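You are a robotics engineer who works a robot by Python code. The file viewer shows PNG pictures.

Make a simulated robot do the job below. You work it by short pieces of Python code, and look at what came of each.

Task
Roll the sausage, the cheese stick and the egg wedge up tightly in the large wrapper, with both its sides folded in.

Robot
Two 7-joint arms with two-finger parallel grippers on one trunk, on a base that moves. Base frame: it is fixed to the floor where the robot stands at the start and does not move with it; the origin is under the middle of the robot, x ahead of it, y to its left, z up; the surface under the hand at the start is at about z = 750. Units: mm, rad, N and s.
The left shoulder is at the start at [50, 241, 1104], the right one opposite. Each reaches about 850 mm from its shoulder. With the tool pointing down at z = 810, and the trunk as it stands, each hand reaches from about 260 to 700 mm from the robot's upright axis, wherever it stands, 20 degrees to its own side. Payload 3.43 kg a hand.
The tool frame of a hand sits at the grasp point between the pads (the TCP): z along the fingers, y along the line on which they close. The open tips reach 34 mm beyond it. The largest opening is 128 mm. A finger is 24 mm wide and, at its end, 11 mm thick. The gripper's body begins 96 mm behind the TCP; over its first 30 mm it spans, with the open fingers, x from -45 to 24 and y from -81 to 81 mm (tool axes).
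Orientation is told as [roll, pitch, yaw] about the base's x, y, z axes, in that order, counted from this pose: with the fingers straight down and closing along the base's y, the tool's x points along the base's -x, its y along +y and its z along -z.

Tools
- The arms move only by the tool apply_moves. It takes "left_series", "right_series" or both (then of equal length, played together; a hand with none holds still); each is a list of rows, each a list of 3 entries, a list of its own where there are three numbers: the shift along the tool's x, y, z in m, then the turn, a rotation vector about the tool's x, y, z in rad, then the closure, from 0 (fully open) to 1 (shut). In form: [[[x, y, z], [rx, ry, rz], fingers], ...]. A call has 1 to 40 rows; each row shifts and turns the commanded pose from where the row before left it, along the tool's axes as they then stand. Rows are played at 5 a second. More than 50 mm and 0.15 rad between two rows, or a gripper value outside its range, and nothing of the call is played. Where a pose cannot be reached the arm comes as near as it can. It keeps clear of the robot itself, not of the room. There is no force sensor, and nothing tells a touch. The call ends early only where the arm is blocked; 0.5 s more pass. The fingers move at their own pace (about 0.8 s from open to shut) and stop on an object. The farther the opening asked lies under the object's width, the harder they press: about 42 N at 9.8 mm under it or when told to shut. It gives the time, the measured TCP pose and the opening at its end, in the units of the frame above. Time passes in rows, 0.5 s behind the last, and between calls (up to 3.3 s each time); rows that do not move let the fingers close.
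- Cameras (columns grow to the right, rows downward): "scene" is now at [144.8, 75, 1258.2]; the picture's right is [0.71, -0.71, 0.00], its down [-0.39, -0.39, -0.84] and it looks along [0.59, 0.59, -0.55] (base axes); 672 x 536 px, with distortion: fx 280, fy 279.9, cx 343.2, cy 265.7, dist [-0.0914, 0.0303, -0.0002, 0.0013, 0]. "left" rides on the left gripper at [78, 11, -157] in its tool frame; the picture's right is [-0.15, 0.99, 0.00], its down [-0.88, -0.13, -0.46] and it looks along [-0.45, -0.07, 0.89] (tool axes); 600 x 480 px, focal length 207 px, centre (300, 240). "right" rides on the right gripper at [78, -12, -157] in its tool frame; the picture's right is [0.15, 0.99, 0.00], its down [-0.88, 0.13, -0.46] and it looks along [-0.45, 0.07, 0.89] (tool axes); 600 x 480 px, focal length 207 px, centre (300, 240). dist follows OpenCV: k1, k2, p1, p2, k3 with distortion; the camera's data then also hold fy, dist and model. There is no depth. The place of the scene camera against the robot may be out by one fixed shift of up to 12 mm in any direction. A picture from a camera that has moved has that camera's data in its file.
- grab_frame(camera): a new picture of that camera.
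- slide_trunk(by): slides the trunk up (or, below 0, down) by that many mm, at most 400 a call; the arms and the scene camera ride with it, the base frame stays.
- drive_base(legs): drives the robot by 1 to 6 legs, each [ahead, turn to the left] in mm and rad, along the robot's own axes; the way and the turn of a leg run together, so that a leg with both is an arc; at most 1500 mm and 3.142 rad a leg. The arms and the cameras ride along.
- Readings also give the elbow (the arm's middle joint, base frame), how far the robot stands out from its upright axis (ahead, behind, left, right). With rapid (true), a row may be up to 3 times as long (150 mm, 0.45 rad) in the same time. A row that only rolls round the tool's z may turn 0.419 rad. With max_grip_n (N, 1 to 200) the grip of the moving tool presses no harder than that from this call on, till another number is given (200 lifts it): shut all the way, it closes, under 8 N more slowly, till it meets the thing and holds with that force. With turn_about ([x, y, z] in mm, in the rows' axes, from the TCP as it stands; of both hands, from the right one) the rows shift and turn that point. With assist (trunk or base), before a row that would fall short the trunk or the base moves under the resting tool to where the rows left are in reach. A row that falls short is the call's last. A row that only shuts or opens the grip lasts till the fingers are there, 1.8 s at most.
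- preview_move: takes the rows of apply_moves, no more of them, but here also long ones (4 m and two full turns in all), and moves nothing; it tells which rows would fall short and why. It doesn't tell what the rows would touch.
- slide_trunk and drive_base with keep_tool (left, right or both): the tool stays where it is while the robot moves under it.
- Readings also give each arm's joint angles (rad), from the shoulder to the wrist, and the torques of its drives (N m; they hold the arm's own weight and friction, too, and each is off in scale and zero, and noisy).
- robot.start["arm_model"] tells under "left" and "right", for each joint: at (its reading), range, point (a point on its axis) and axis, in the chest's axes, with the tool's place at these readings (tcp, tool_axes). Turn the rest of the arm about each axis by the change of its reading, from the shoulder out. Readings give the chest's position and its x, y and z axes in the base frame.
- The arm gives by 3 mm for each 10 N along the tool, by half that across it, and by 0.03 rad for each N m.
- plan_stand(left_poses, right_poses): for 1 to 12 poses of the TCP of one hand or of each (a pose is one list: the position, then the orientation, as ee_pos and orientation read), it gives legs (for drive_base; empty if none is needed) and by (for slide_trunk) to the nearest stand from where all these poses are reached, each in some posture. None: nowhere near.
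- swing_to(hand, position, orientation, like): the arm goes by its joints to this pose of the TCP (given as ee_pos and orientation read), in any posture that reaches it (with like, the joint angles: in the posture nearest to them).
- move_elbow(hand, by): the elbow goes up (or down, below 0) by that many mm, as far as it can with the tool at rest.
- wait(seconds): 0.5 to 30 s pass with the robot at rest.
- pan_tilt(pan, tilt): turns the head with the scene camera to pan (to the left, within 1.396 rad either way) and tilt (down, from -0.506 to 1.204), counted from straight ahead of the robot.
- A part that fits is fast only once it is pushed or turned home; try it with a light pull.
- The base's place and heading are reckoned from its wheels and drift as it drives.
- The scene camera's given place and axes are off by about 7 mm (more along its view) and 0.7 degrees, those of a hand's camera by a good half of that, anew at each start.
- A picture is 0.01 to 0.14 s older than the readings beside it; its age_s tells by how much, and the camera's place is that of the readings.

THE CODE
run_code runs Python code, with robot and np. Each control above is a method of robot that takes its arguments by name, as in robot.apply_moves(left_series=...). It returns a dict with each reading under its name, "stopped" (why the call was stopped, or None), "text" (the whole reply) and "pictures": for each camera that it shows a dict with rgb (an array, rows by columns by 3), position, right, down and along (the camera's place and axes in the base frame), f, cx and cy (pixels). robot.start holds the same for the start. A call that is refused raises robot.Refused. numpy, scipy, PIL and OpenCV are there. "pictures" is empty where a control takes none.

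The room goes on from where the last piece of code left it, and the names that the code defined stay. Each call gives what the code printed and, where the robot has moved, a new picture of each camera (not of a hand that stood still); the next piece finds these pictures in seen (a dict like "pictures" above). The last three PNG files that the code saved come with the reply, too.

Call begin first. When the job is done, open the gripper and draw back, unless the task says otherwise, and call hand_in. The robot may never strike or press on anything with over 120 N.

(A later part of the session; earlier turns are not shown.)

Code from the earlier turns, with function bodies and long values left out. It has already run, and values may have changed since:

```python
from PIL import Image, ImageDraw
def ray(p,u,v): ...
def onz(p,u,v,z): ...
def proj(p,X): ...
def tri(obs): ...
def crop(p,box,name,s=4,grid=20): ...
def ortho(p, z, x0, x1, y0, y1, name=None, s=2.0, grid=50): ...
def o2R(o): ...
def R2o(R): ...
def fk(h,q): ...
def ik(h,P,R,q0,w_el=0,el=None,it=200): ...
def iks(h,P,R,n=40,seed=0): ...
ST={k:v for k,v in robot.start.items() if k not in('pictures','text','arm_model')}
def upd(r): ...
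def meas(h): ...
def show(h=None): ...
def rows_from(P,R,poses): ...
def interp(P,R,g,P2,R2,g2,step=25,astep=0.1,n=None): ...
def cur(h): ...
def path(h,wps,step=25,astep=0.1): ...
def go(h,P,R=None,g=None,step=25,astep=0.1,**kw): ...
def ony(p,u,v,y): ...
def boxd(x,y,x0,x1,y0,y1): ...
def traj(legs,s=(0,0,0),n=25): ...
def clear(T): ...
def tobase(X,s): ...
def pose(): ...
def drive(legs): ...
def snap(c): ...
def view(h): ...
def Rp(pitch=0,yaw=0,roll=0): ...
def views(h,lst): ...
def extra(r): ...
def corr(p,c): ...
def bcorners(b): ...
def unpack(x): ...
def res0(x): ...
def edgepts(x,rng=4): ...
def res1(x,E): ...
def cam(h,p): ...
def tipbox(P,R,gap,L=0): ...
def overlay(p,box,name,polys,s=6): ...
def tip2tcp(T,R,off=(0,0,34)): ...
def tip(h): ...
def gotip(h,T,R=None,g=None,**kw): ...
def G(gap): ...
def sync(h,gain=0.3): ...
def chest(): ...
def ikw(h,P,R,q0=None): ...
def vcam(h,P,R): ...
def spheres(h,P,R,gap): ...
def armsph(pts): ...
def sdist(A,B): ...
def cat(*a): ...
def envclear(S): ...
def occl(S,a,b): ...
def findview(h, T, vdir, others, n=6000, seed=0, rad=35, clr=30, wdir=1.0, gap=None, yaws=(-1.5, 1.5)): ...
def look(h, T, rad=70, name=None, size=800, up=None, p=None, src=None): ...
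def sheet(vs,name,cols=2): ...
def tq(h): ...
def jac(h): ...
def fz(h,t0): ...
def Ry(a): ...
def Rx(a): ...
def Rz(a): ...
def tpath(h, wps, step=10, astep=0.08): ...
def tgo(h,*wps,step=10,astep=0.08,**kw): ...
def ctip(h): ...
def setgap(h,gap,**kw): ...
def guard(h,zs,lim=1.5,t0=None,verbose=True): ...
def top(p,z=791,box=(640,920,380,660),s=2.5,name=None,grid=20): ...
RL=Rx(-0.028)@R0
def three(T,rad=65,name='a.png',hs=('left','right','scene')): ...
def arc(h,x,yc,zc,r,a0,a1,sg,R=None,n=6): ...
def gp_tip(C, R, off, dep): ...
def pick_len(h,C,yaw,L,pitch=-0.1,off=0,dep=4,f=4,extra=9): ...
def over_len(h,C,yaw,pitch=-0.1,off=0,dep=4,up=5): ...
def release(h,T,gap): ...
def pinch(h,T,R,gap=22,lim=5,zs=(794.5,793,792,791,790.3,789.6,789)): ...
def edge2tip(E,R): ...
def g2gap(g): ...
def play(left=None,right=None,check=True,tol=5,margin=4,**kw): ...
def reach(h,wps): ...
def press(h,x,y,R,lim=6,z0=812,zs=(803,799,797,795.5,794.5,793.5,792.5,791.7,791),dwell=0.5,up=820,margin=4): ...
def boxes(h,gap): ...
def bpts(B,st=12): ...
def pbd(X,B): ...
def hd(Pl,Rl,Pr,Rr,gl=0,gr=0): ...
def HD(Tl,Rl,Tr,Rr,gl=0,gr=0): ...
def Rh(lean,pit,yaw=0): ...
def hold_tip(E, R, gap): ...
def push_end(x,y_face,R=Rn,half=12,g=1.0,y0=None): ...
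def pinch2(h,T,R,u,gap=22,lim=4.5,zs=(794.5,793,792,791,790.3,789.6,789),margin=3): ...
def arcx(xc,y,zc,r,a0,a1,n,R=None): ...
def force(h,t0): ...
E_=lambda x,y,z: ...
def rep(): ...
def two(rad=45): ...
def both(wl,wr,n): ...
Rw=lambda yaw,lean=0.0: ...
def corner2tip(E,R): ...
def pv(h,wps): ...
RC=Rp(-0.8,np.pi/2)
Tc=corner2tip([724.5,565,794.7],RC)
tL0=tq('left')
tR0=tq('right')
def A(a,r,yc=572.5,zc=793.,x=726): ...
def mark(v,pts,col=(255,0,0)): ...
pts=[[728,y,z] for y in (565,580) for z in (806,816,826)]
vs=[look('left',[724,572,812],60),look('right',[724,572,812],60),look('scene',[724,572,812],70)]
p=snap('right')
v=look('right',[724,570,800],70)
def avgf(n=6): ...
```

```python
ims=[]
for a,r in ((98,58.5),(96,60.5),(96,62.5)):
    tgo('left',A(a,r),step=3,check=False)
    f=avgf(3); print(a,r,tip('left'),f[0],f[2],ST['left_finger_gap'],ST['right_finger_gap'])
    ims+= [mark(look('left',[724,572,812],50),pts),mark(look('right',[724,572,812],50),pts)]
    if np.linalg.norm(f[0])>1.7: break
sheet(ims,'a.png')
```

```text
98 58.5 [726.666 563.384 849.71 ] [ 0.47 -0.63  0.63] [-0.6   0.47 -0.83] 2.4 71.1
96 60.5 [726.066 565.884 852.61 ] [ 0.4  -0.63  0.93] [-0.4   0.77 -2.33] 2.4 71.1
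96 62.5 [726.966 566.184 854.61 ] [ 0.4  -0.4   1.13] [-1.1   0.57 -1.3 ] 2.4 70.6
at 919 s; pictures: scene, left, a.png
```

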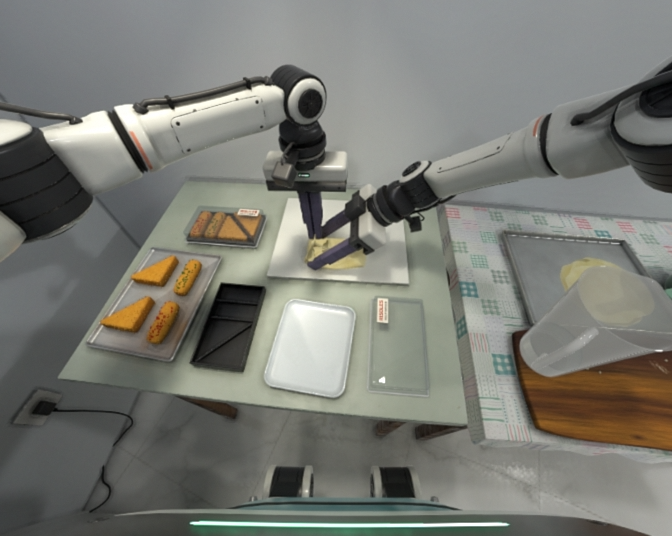

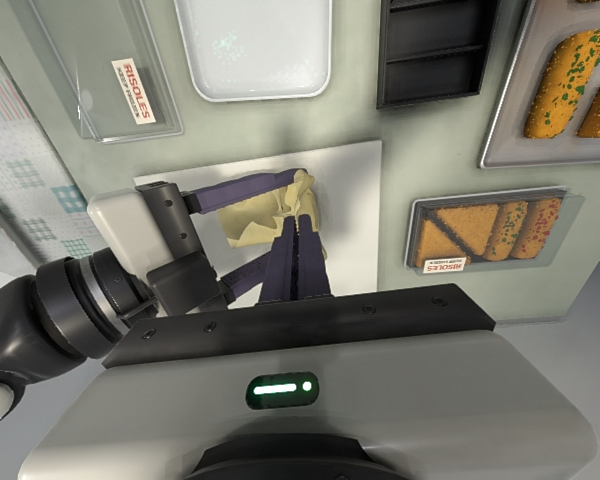

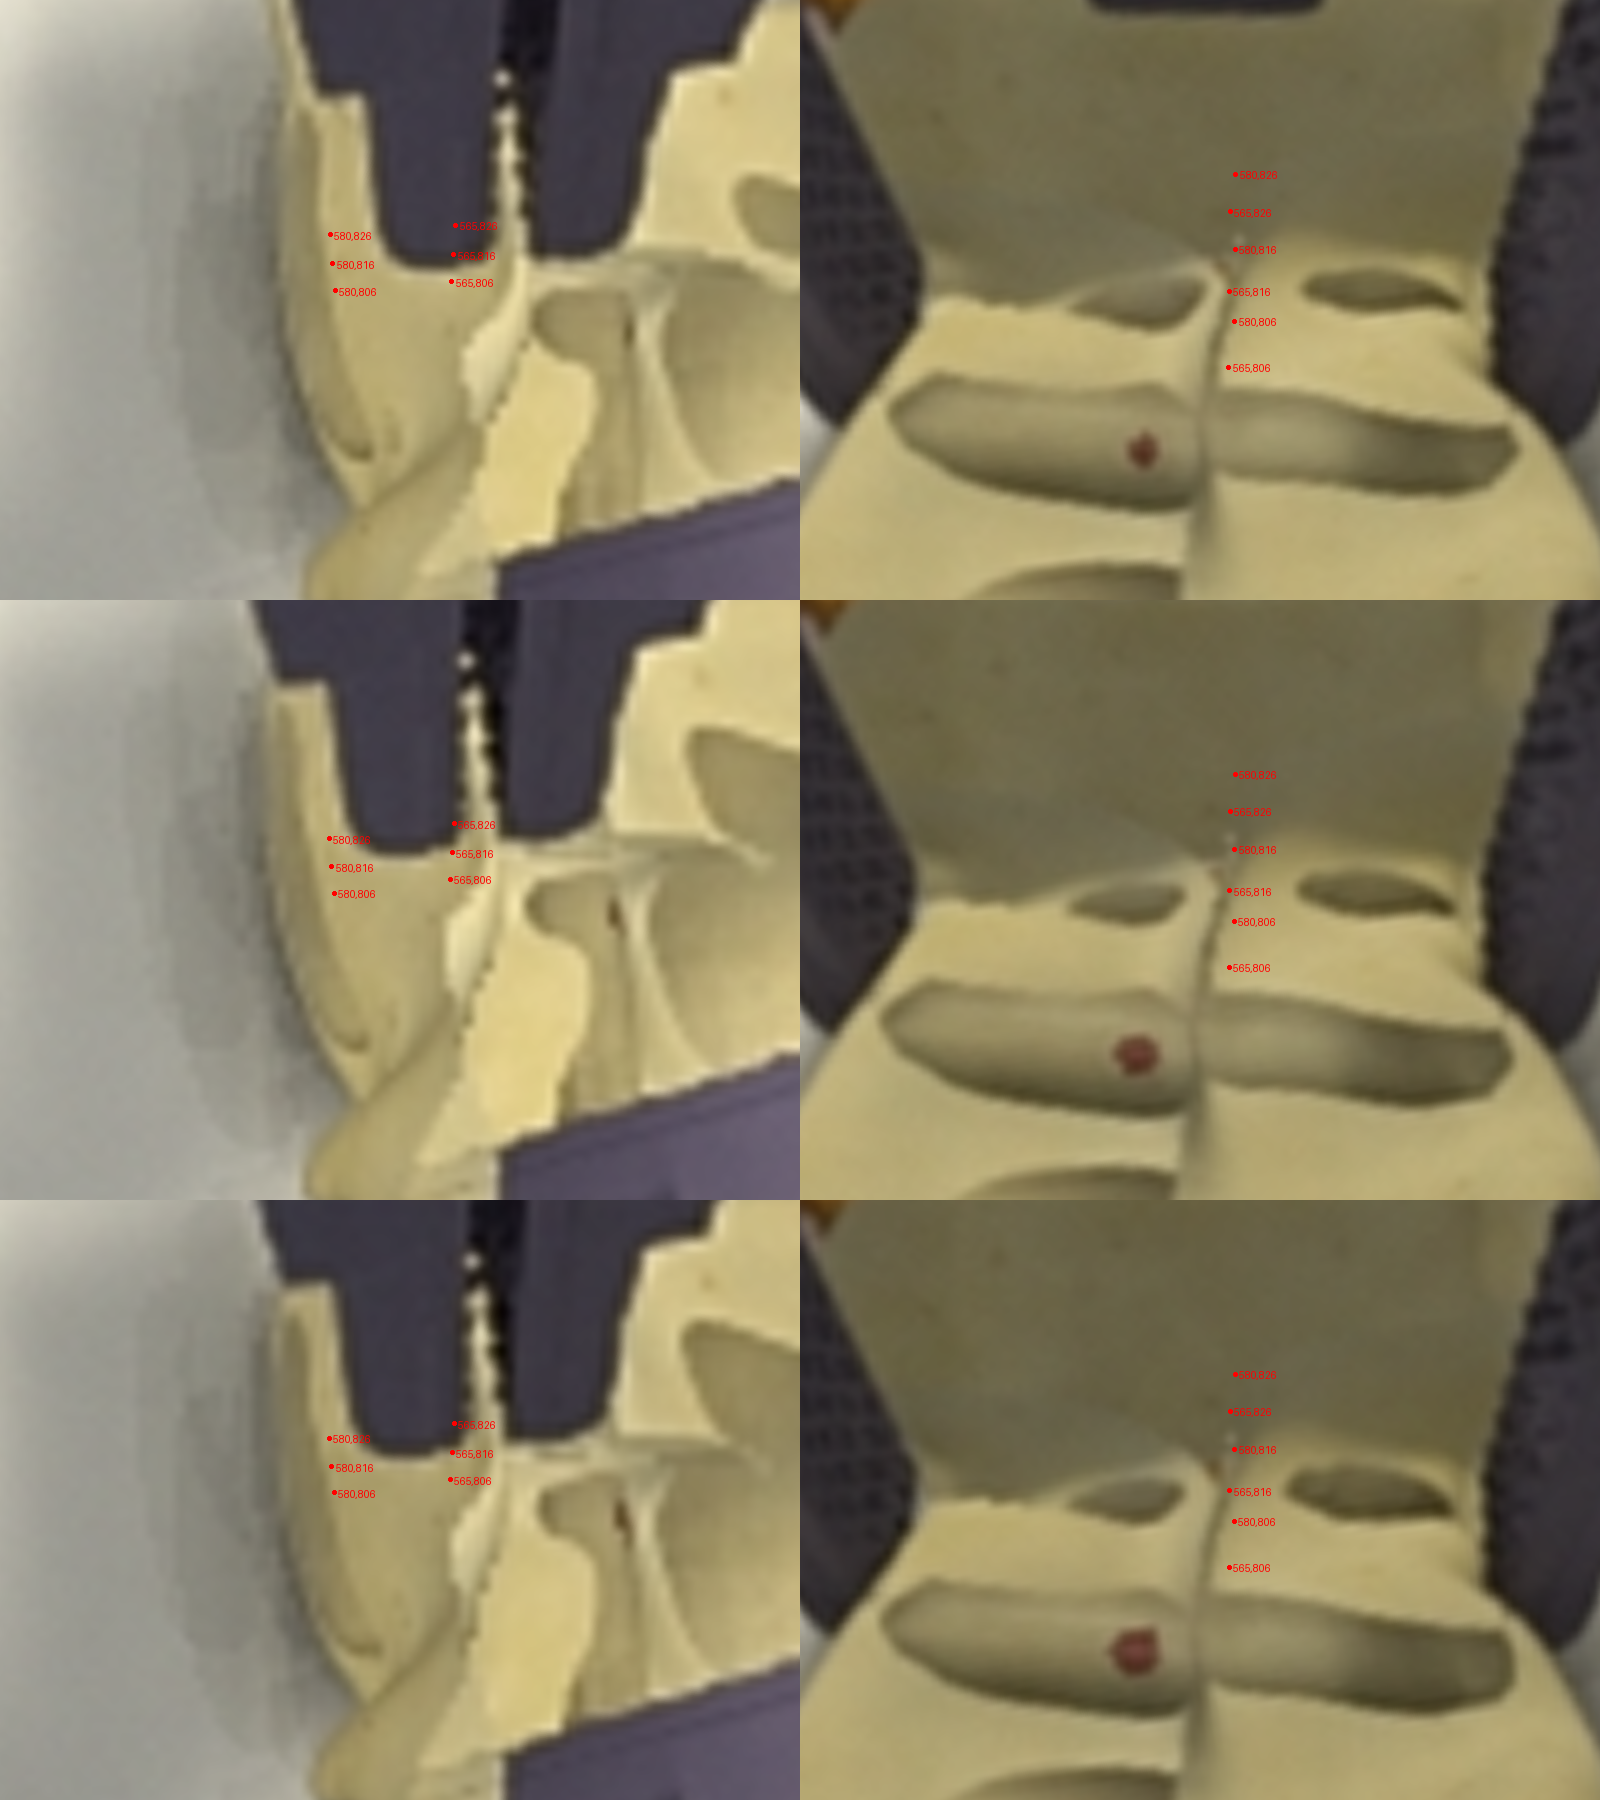

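```python
tgo('left',([726,570,846],RL),([726,572,840],RL),step=3,check=False)
print(avgf(2))
ims=[mark(look('left',[724,572,812],55),pts),mark(look('right',[724,572,812],55),pts)]
setgap('right',80,max_grip_n=200); setgap('right',104)
tgo('right',(Tc+[0,-25,25],RC),step=10)
ims+=[mark(look('left',[724,572,812],55),pts),mark(look('right',[724,572,812],55),pts)]
sheet(ims,'a.png'); print(tip('left'),ST['left_finger_gap'])
```

```text
(array([ 0.45, -0.25,  0.35]), array([0.05, 0.05, 0.15]), array([-1.45, -0.45, -0.3 ]), array([0.15, 0.35, 0.5 ]))
[726.166 572.216 840.312] 2.4
at 925 s; pictures: scene, right, left, a.png
```

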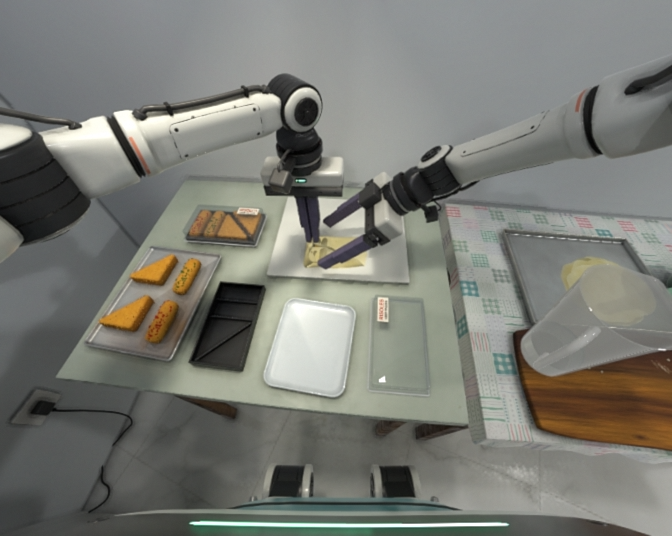

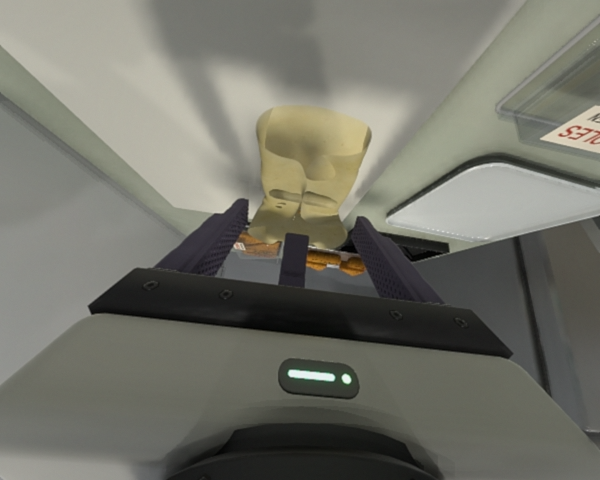

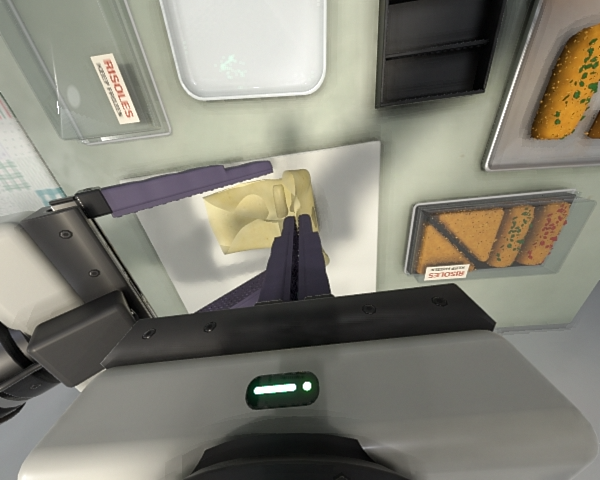

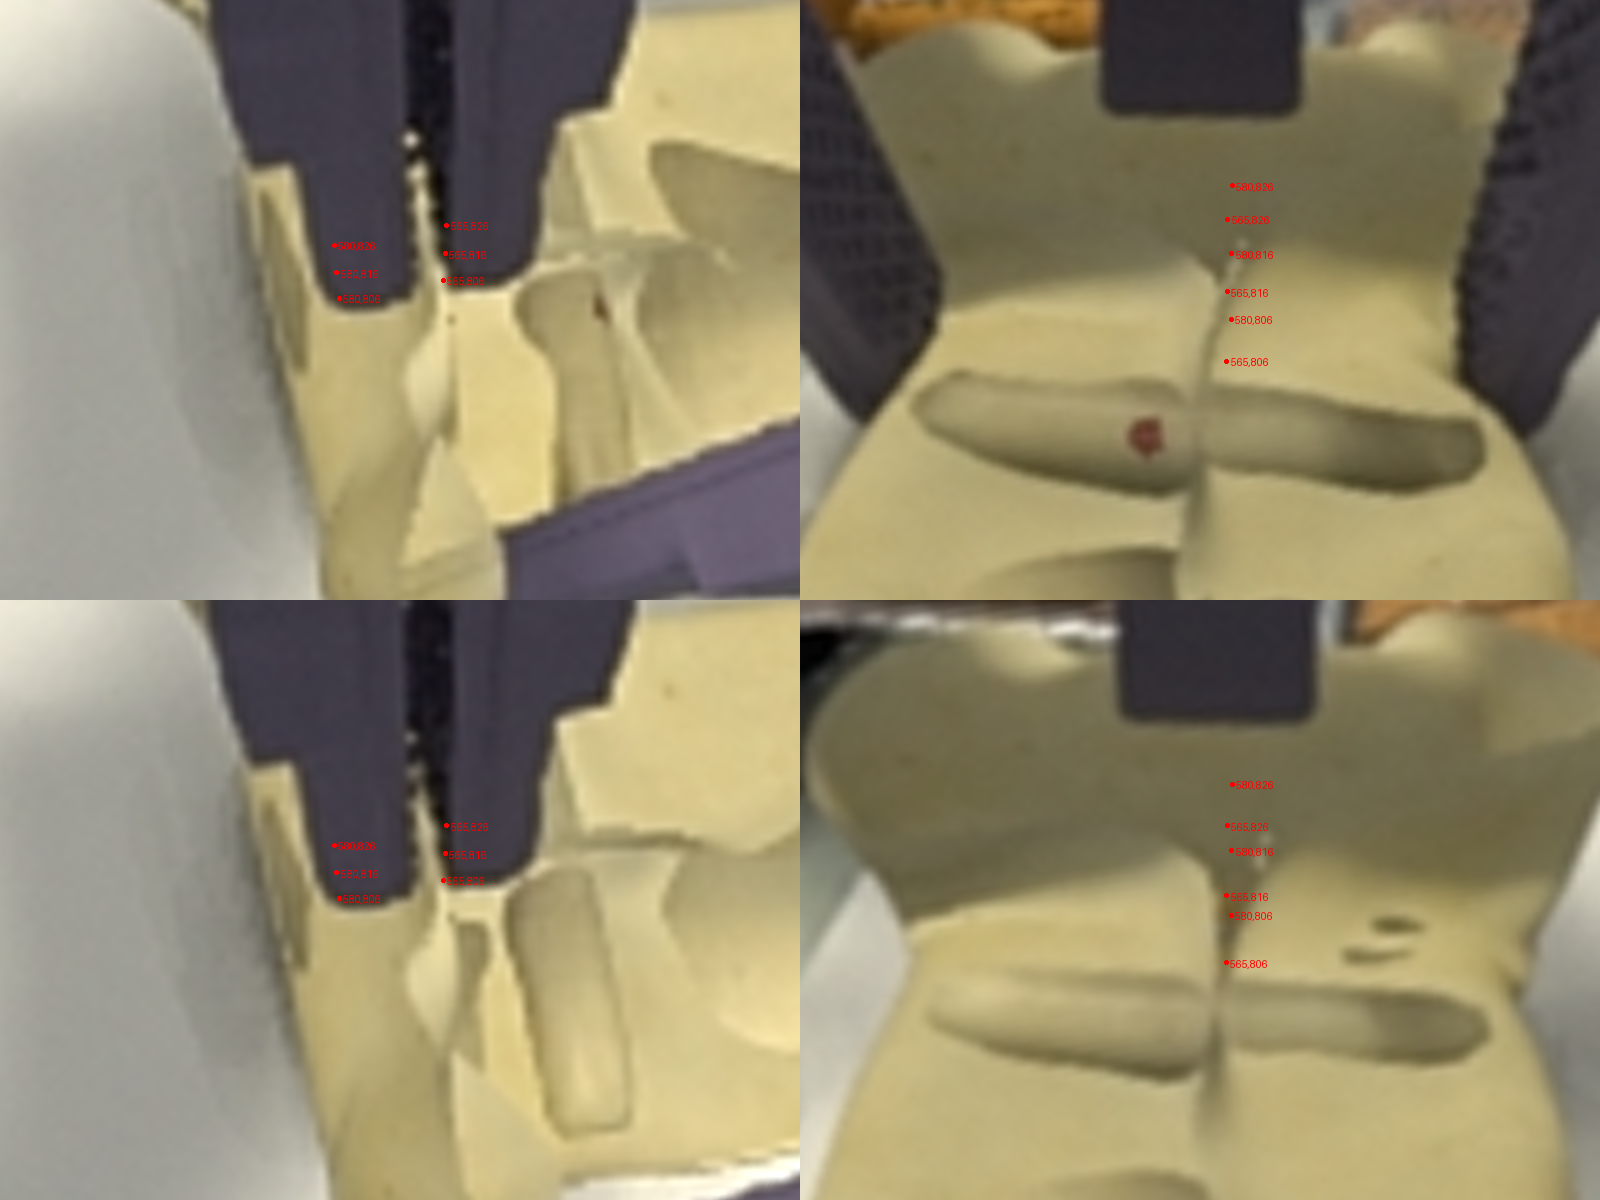

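```python
RP=Rp(-1.0,np.pi/2)
for yy in (553,549,545):
    print(yy,[HD([726,yy,811],RL,corner2tip([725,551,810],Rp(-l,np.pi/2)),Rp(-l,np.pi/2),g,38) for l in (0.9,1.0) for g in (2,22)])
tgo('right',(corner2tip([725,505,828],RP),RP,G(38)),step=12,astep=0.06)
tgo('left',([726,566,836],RL),([726,560,830],RL),([726,555,823],RL),step=3,check=False)
print(tip('left'),force('left',tL0))
vs=[look('left',[724,562,808],65),look('right',[724,562,808],65),look('scene',[724,562,808],75)]
pts=[[728,y,z] for y in (550,565,580) for z in (806,816)]
sheet([mark(v,pts) for v in vs],'a.png')
```

```text
553 [np.float64(0.5), np.float64(0.5), np.float64(4.0), np.float64(3.5)]
549 [np.float64(-2.0), np.float64(-2.0), np.float64(3.9), np.float64(3.5)]
545 [np.float64(-4.4), np.float64(-4.4), np.float64(3.5), np.float64(3.5)]
[725.166 555.216 821.912] [ 0.3 -0.3 -0.5]
at 928 s; pictures: scene, right, left, a.png
```

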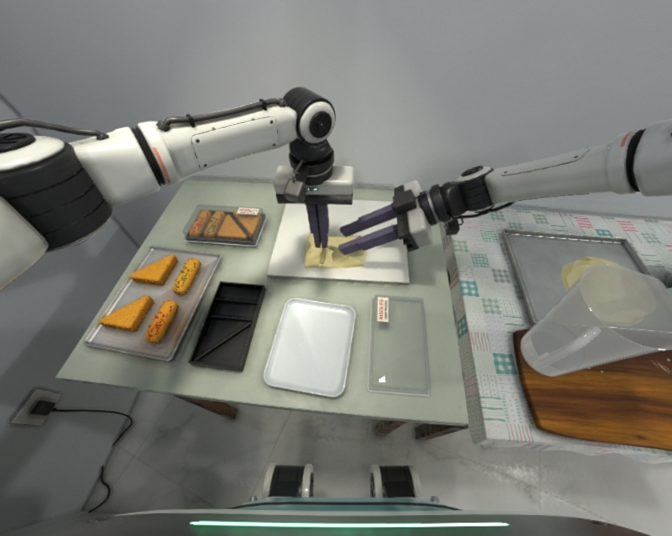

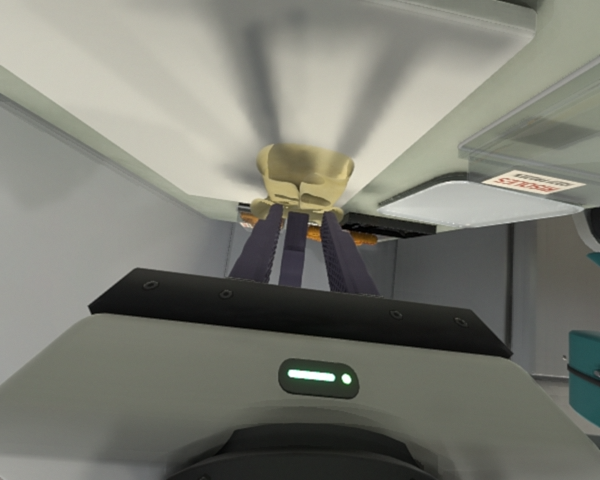

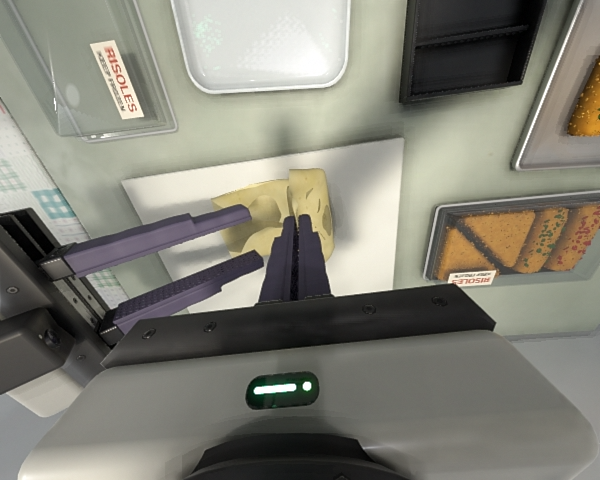

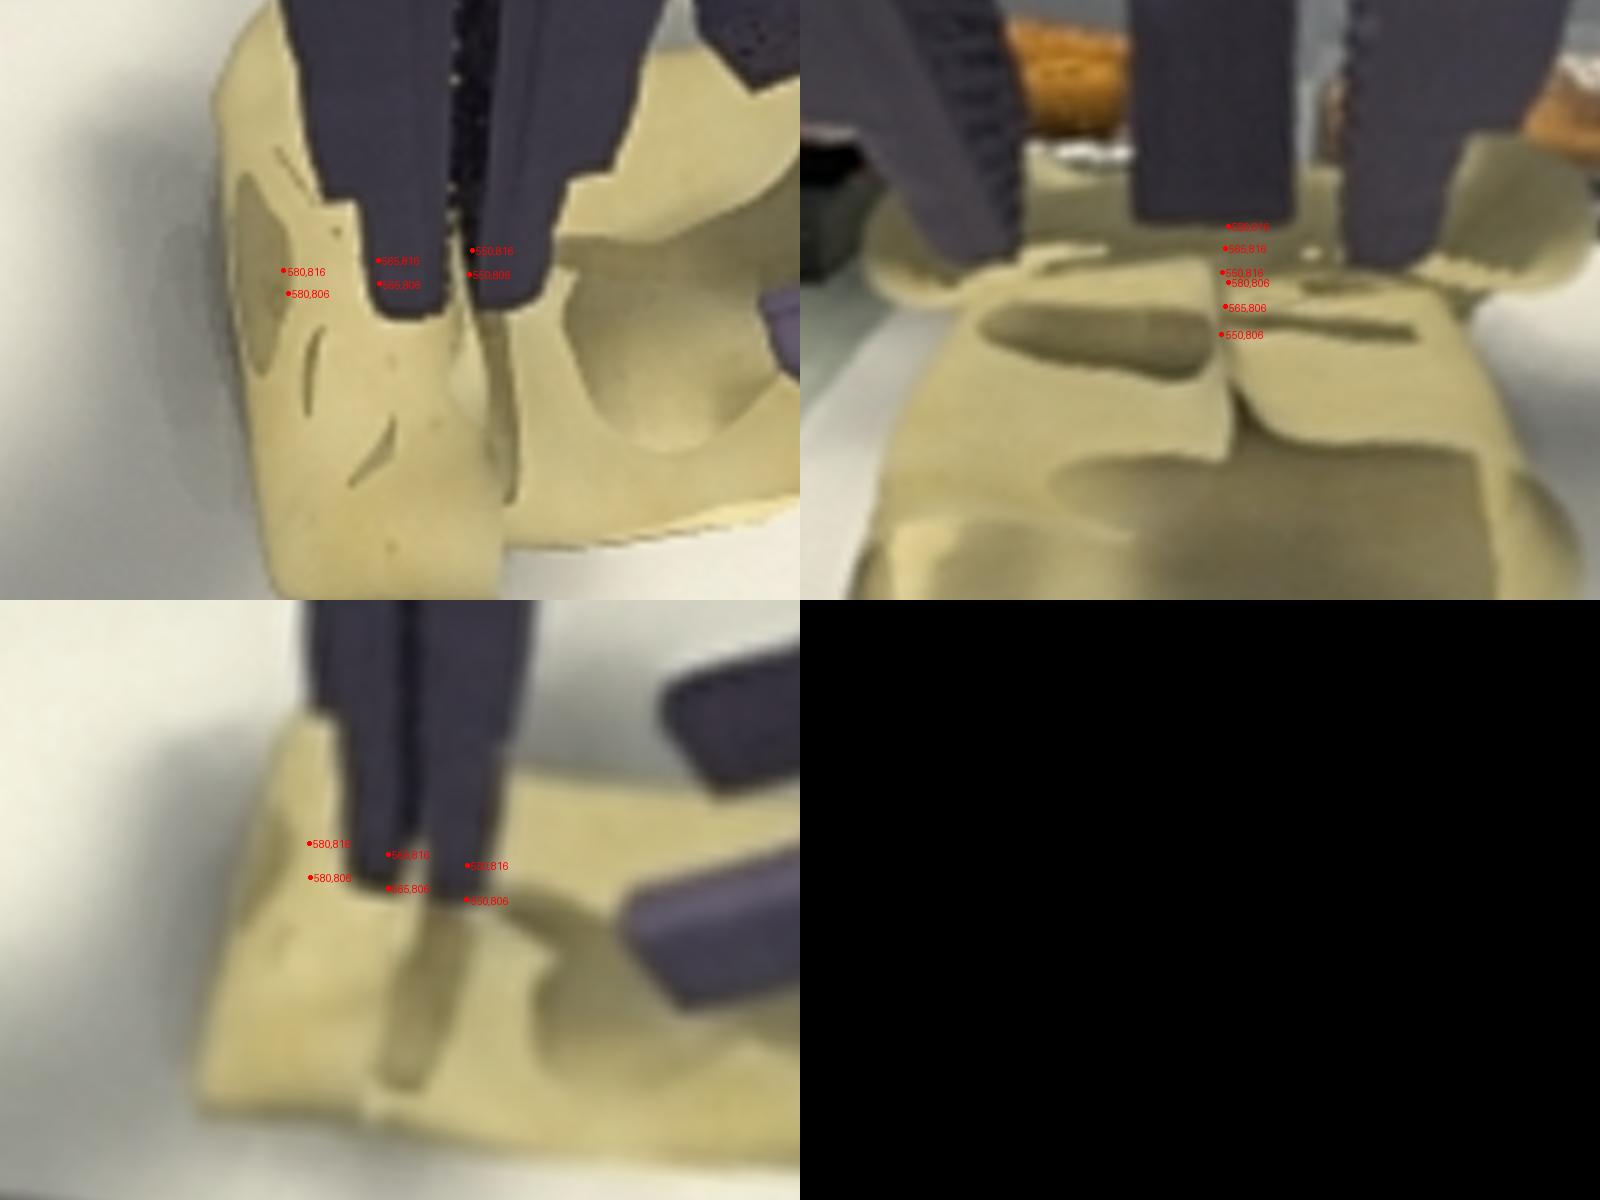

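```python
print(ST['left_finger_gap'])
tgo('right',(corner2tip([725,505,828],RP),RP,G(127)),max_grip_n=200)
upd(robot.wait(seconds=0.5))
p=cam('left',snap('left')); top(p,817,(650,800,500,620),6,'b.png',10)
v=look('right',[725,555,812],75,size=1200); 
im=Image.fromarray(v['rgb']); d=ImageDraw.Draw(im)
for x in range(665,790,10):
    for z in (795,805,815,825):
        u=proj(v,[x,555,z])[0]; d.ellipse([u[0]-2,u[1]-2,u[0]+2,u[1]+2],fill=(255,0,0))
        if z==795: d.text((u[0]-8,u[1]+5),str(x),fill=(255,0,0))
im.save('a.png')
```

```text
2.4
at 930 s; pictures: scene, right, b.png, a.png
```

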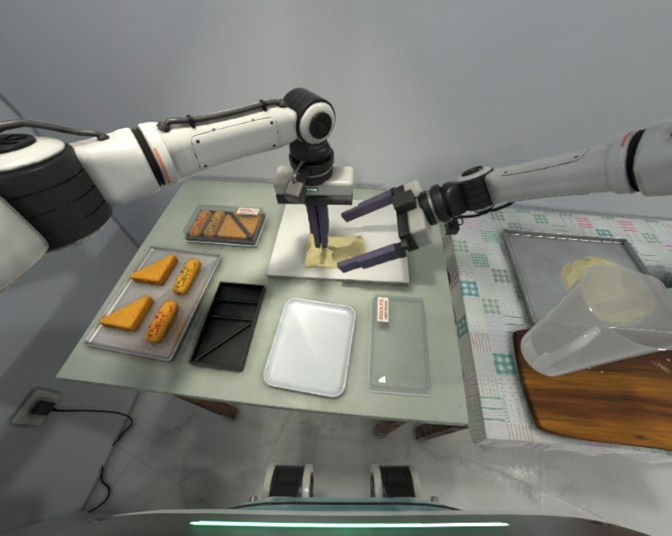

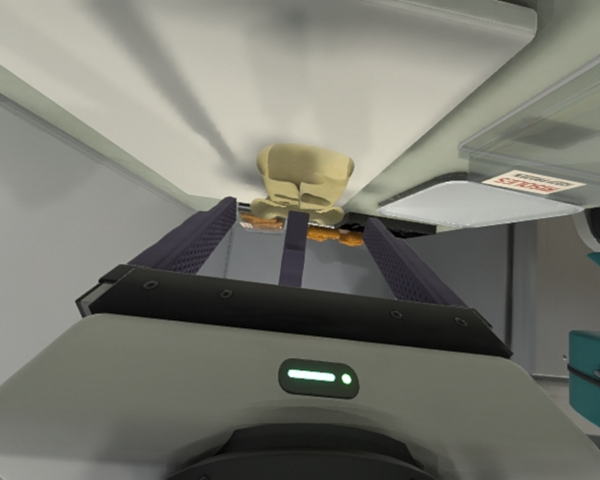

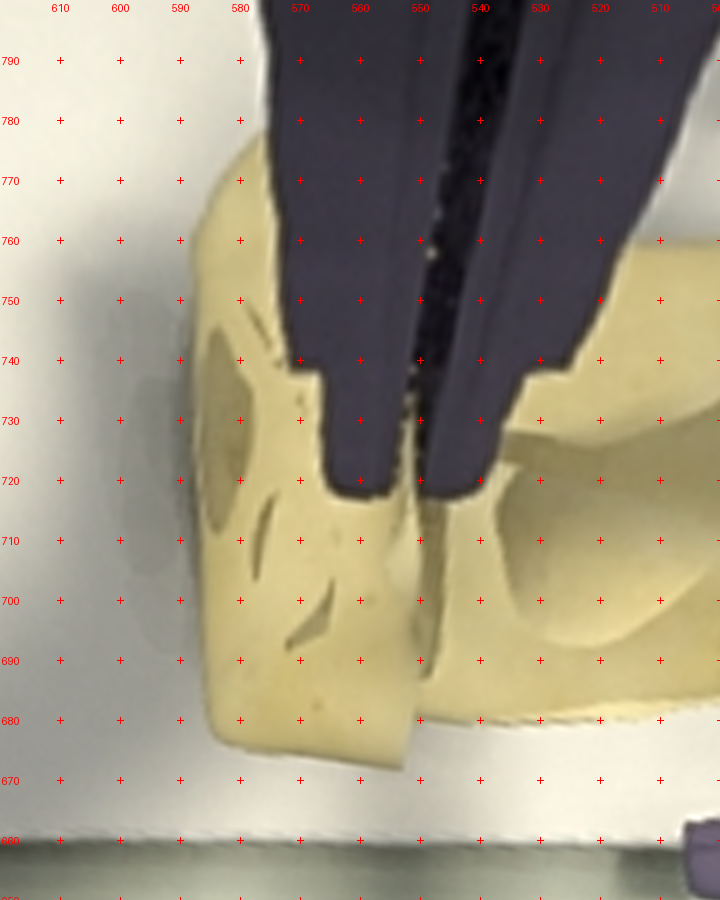

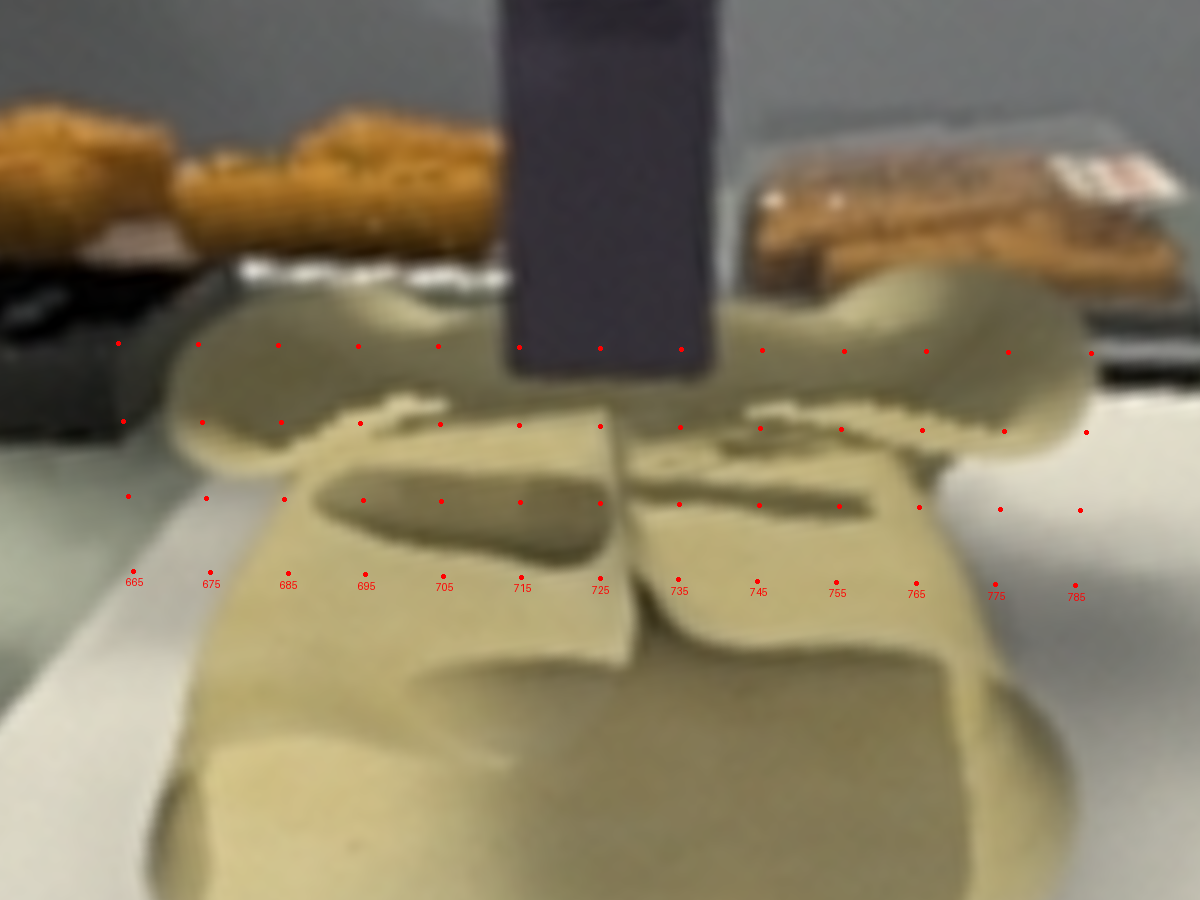

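```python
tgo('right',([728,530,826],RP),([728,574,814],RP),step=10,margin=3)
print(tip('right'))
ims=[]
def pair(T=(725,560,812),rad=70): return [look('left',T,rad),look('right',T,rad)]
ims+=pair()
tgo('right',([727,574,814],RP,G(104)),max_grip_n=3,margin=3); upd(robot.wait(seconds=0.5)); ims+=pair()
tgo('right',([725.5,574,814],RP,G(84)),margin=3); upd(robot.wait(seconds=0.5)); ims+=pair()
print(ST['right_finger_gap'],ST['left_finger_gap'])
sheet(ims,'a.png')
```

```text
[726.908 575.11  812.93 ]
87.1 2.4
at 936 s; pictures: scene, right, a.png
```

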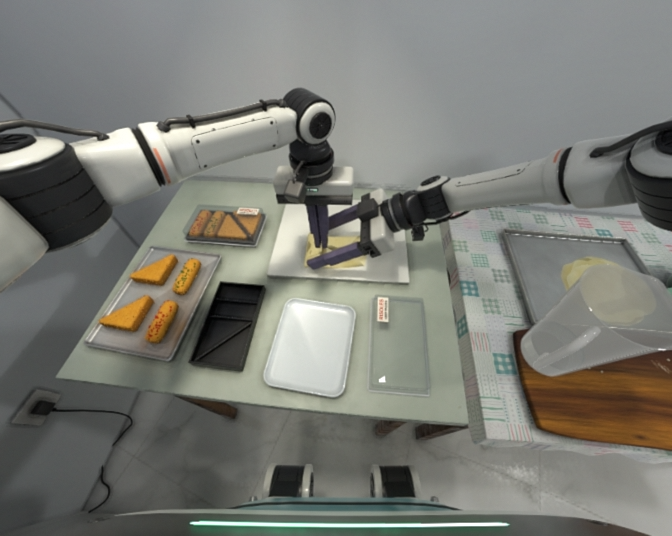

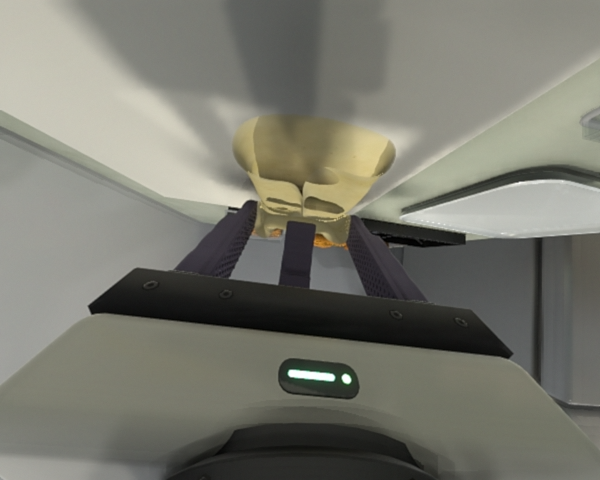

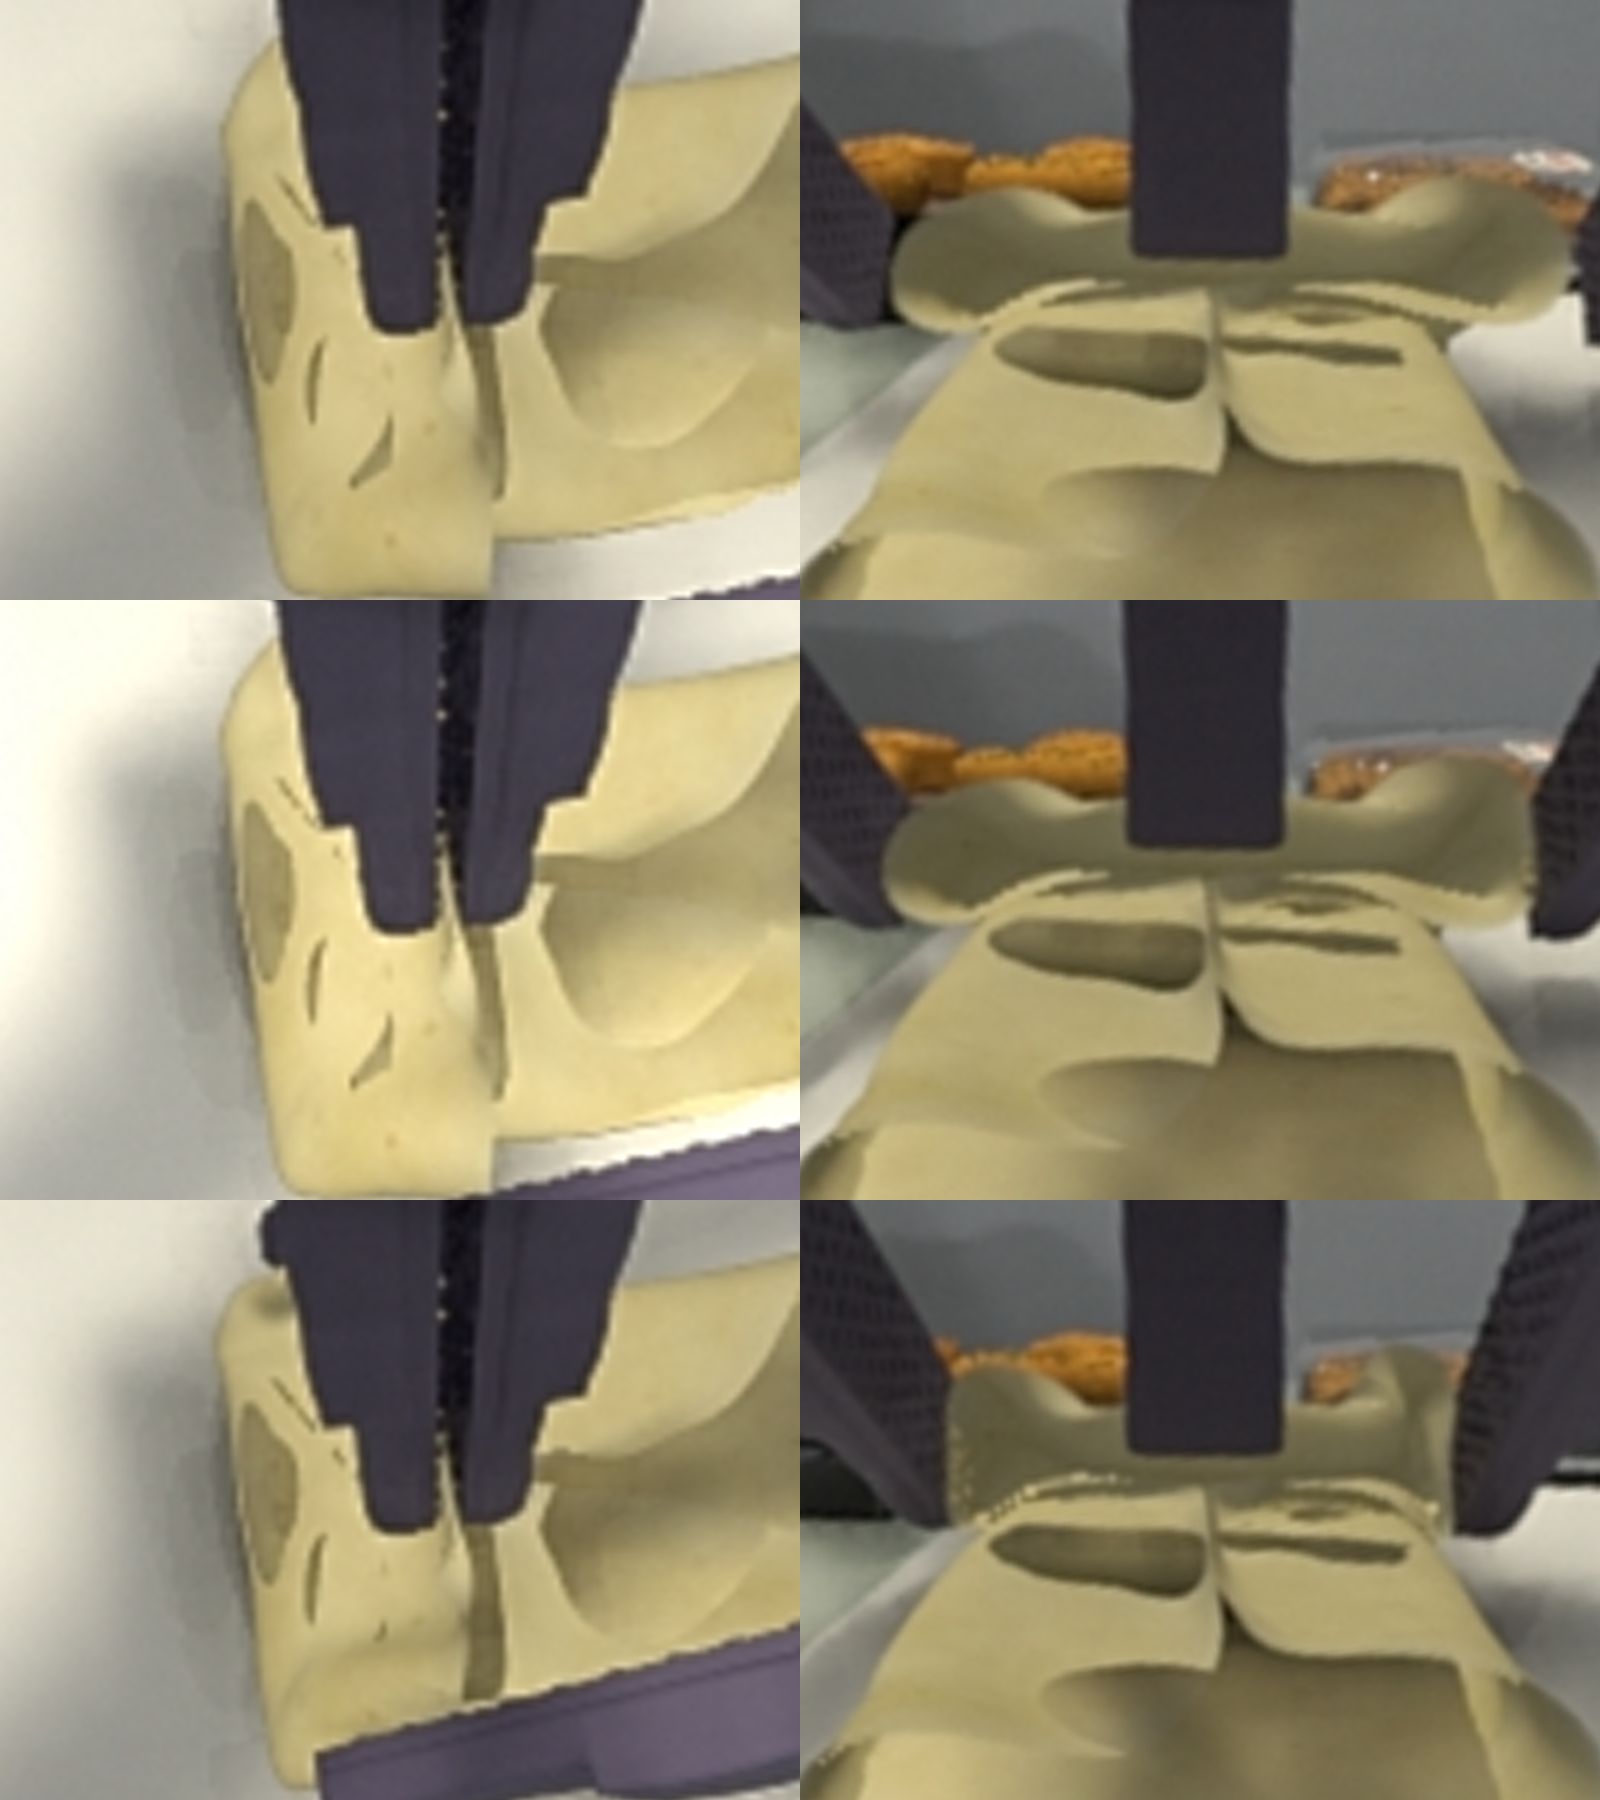

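```python
both([([726,566,836],RL,1.0)],[([725.5,577,828],RP,G(84))],5); ims=pair((725,562,818))
tgo('right',([725.5,577,828],RP,G(66)),margin=3); upd(robot.wait(seconds=0.8)); ims+=pair((725,562,818))
print(ST['right_finger_gap'],ST['left_finger_gap'])
sheet(ims,'a.png')
```

```text
68.7 2.4
at 940 s; pictures: scene, right, left, a.png
```

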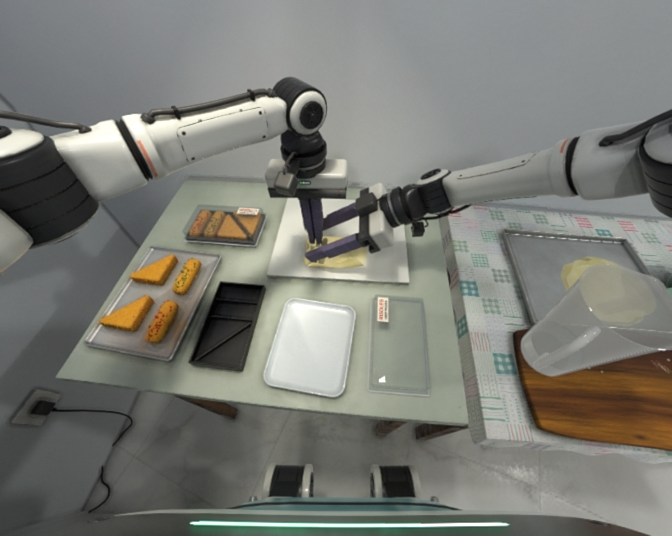

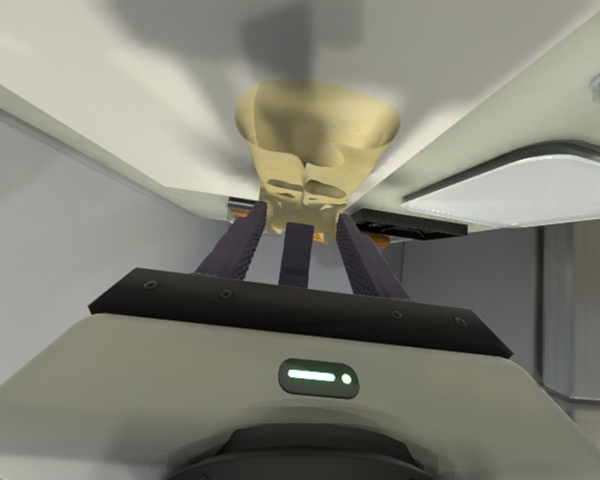

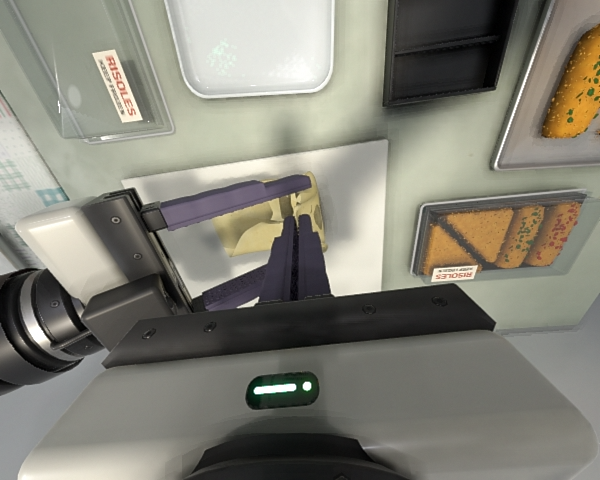

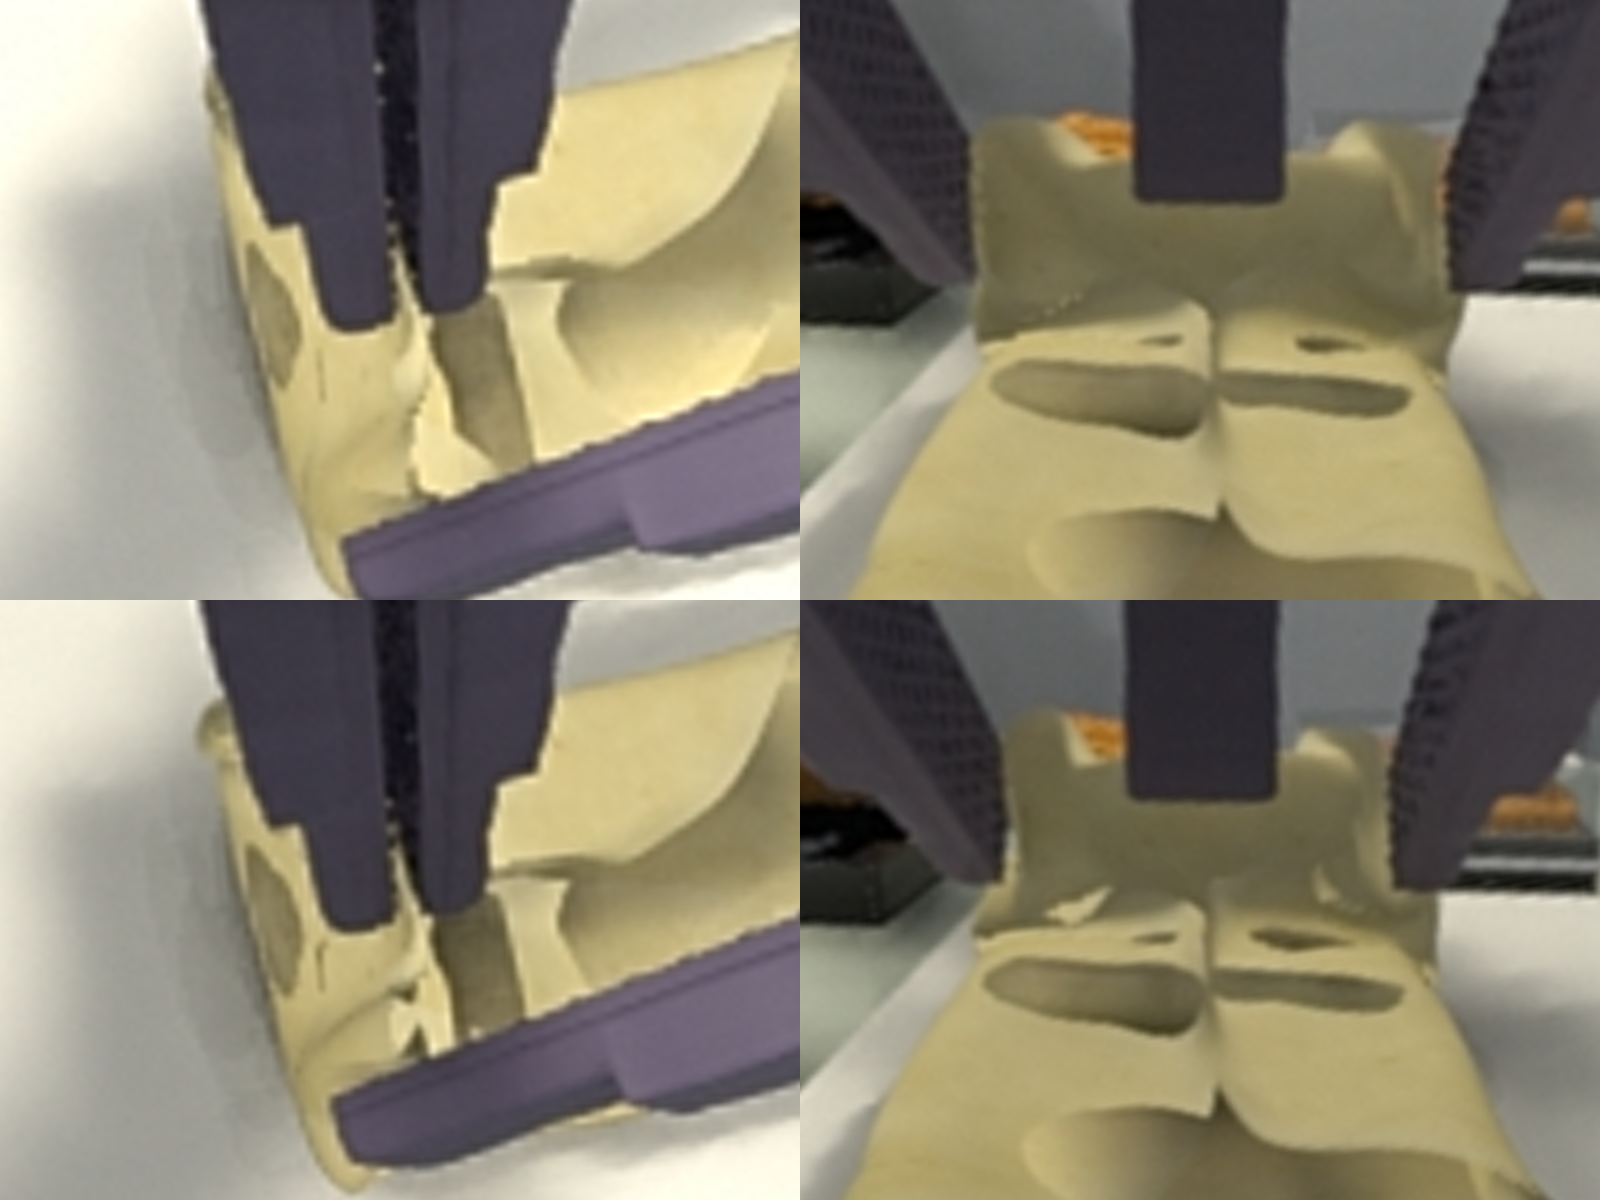

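```python
both([([726,558,827],RL,1.0)],[([725.5,563,823],RP,G(66))],5); ims=pair((725,558,812))
both([([726,551,816],RL,1.0)],[([725.5,549,820],RP,G(66))],5); ims+=pair((725,558,812))
print(ST['right_finger_gap'],ST['left_finger_gap'],tip('left'),tip('right'))
sheet(ims,'a.png')
```

```text
65.3 2.4 [726.266 550.484 816.71 ] [725.61 549.31 817.83]
at 943 s; pictures: scene, right, left, a.png
```

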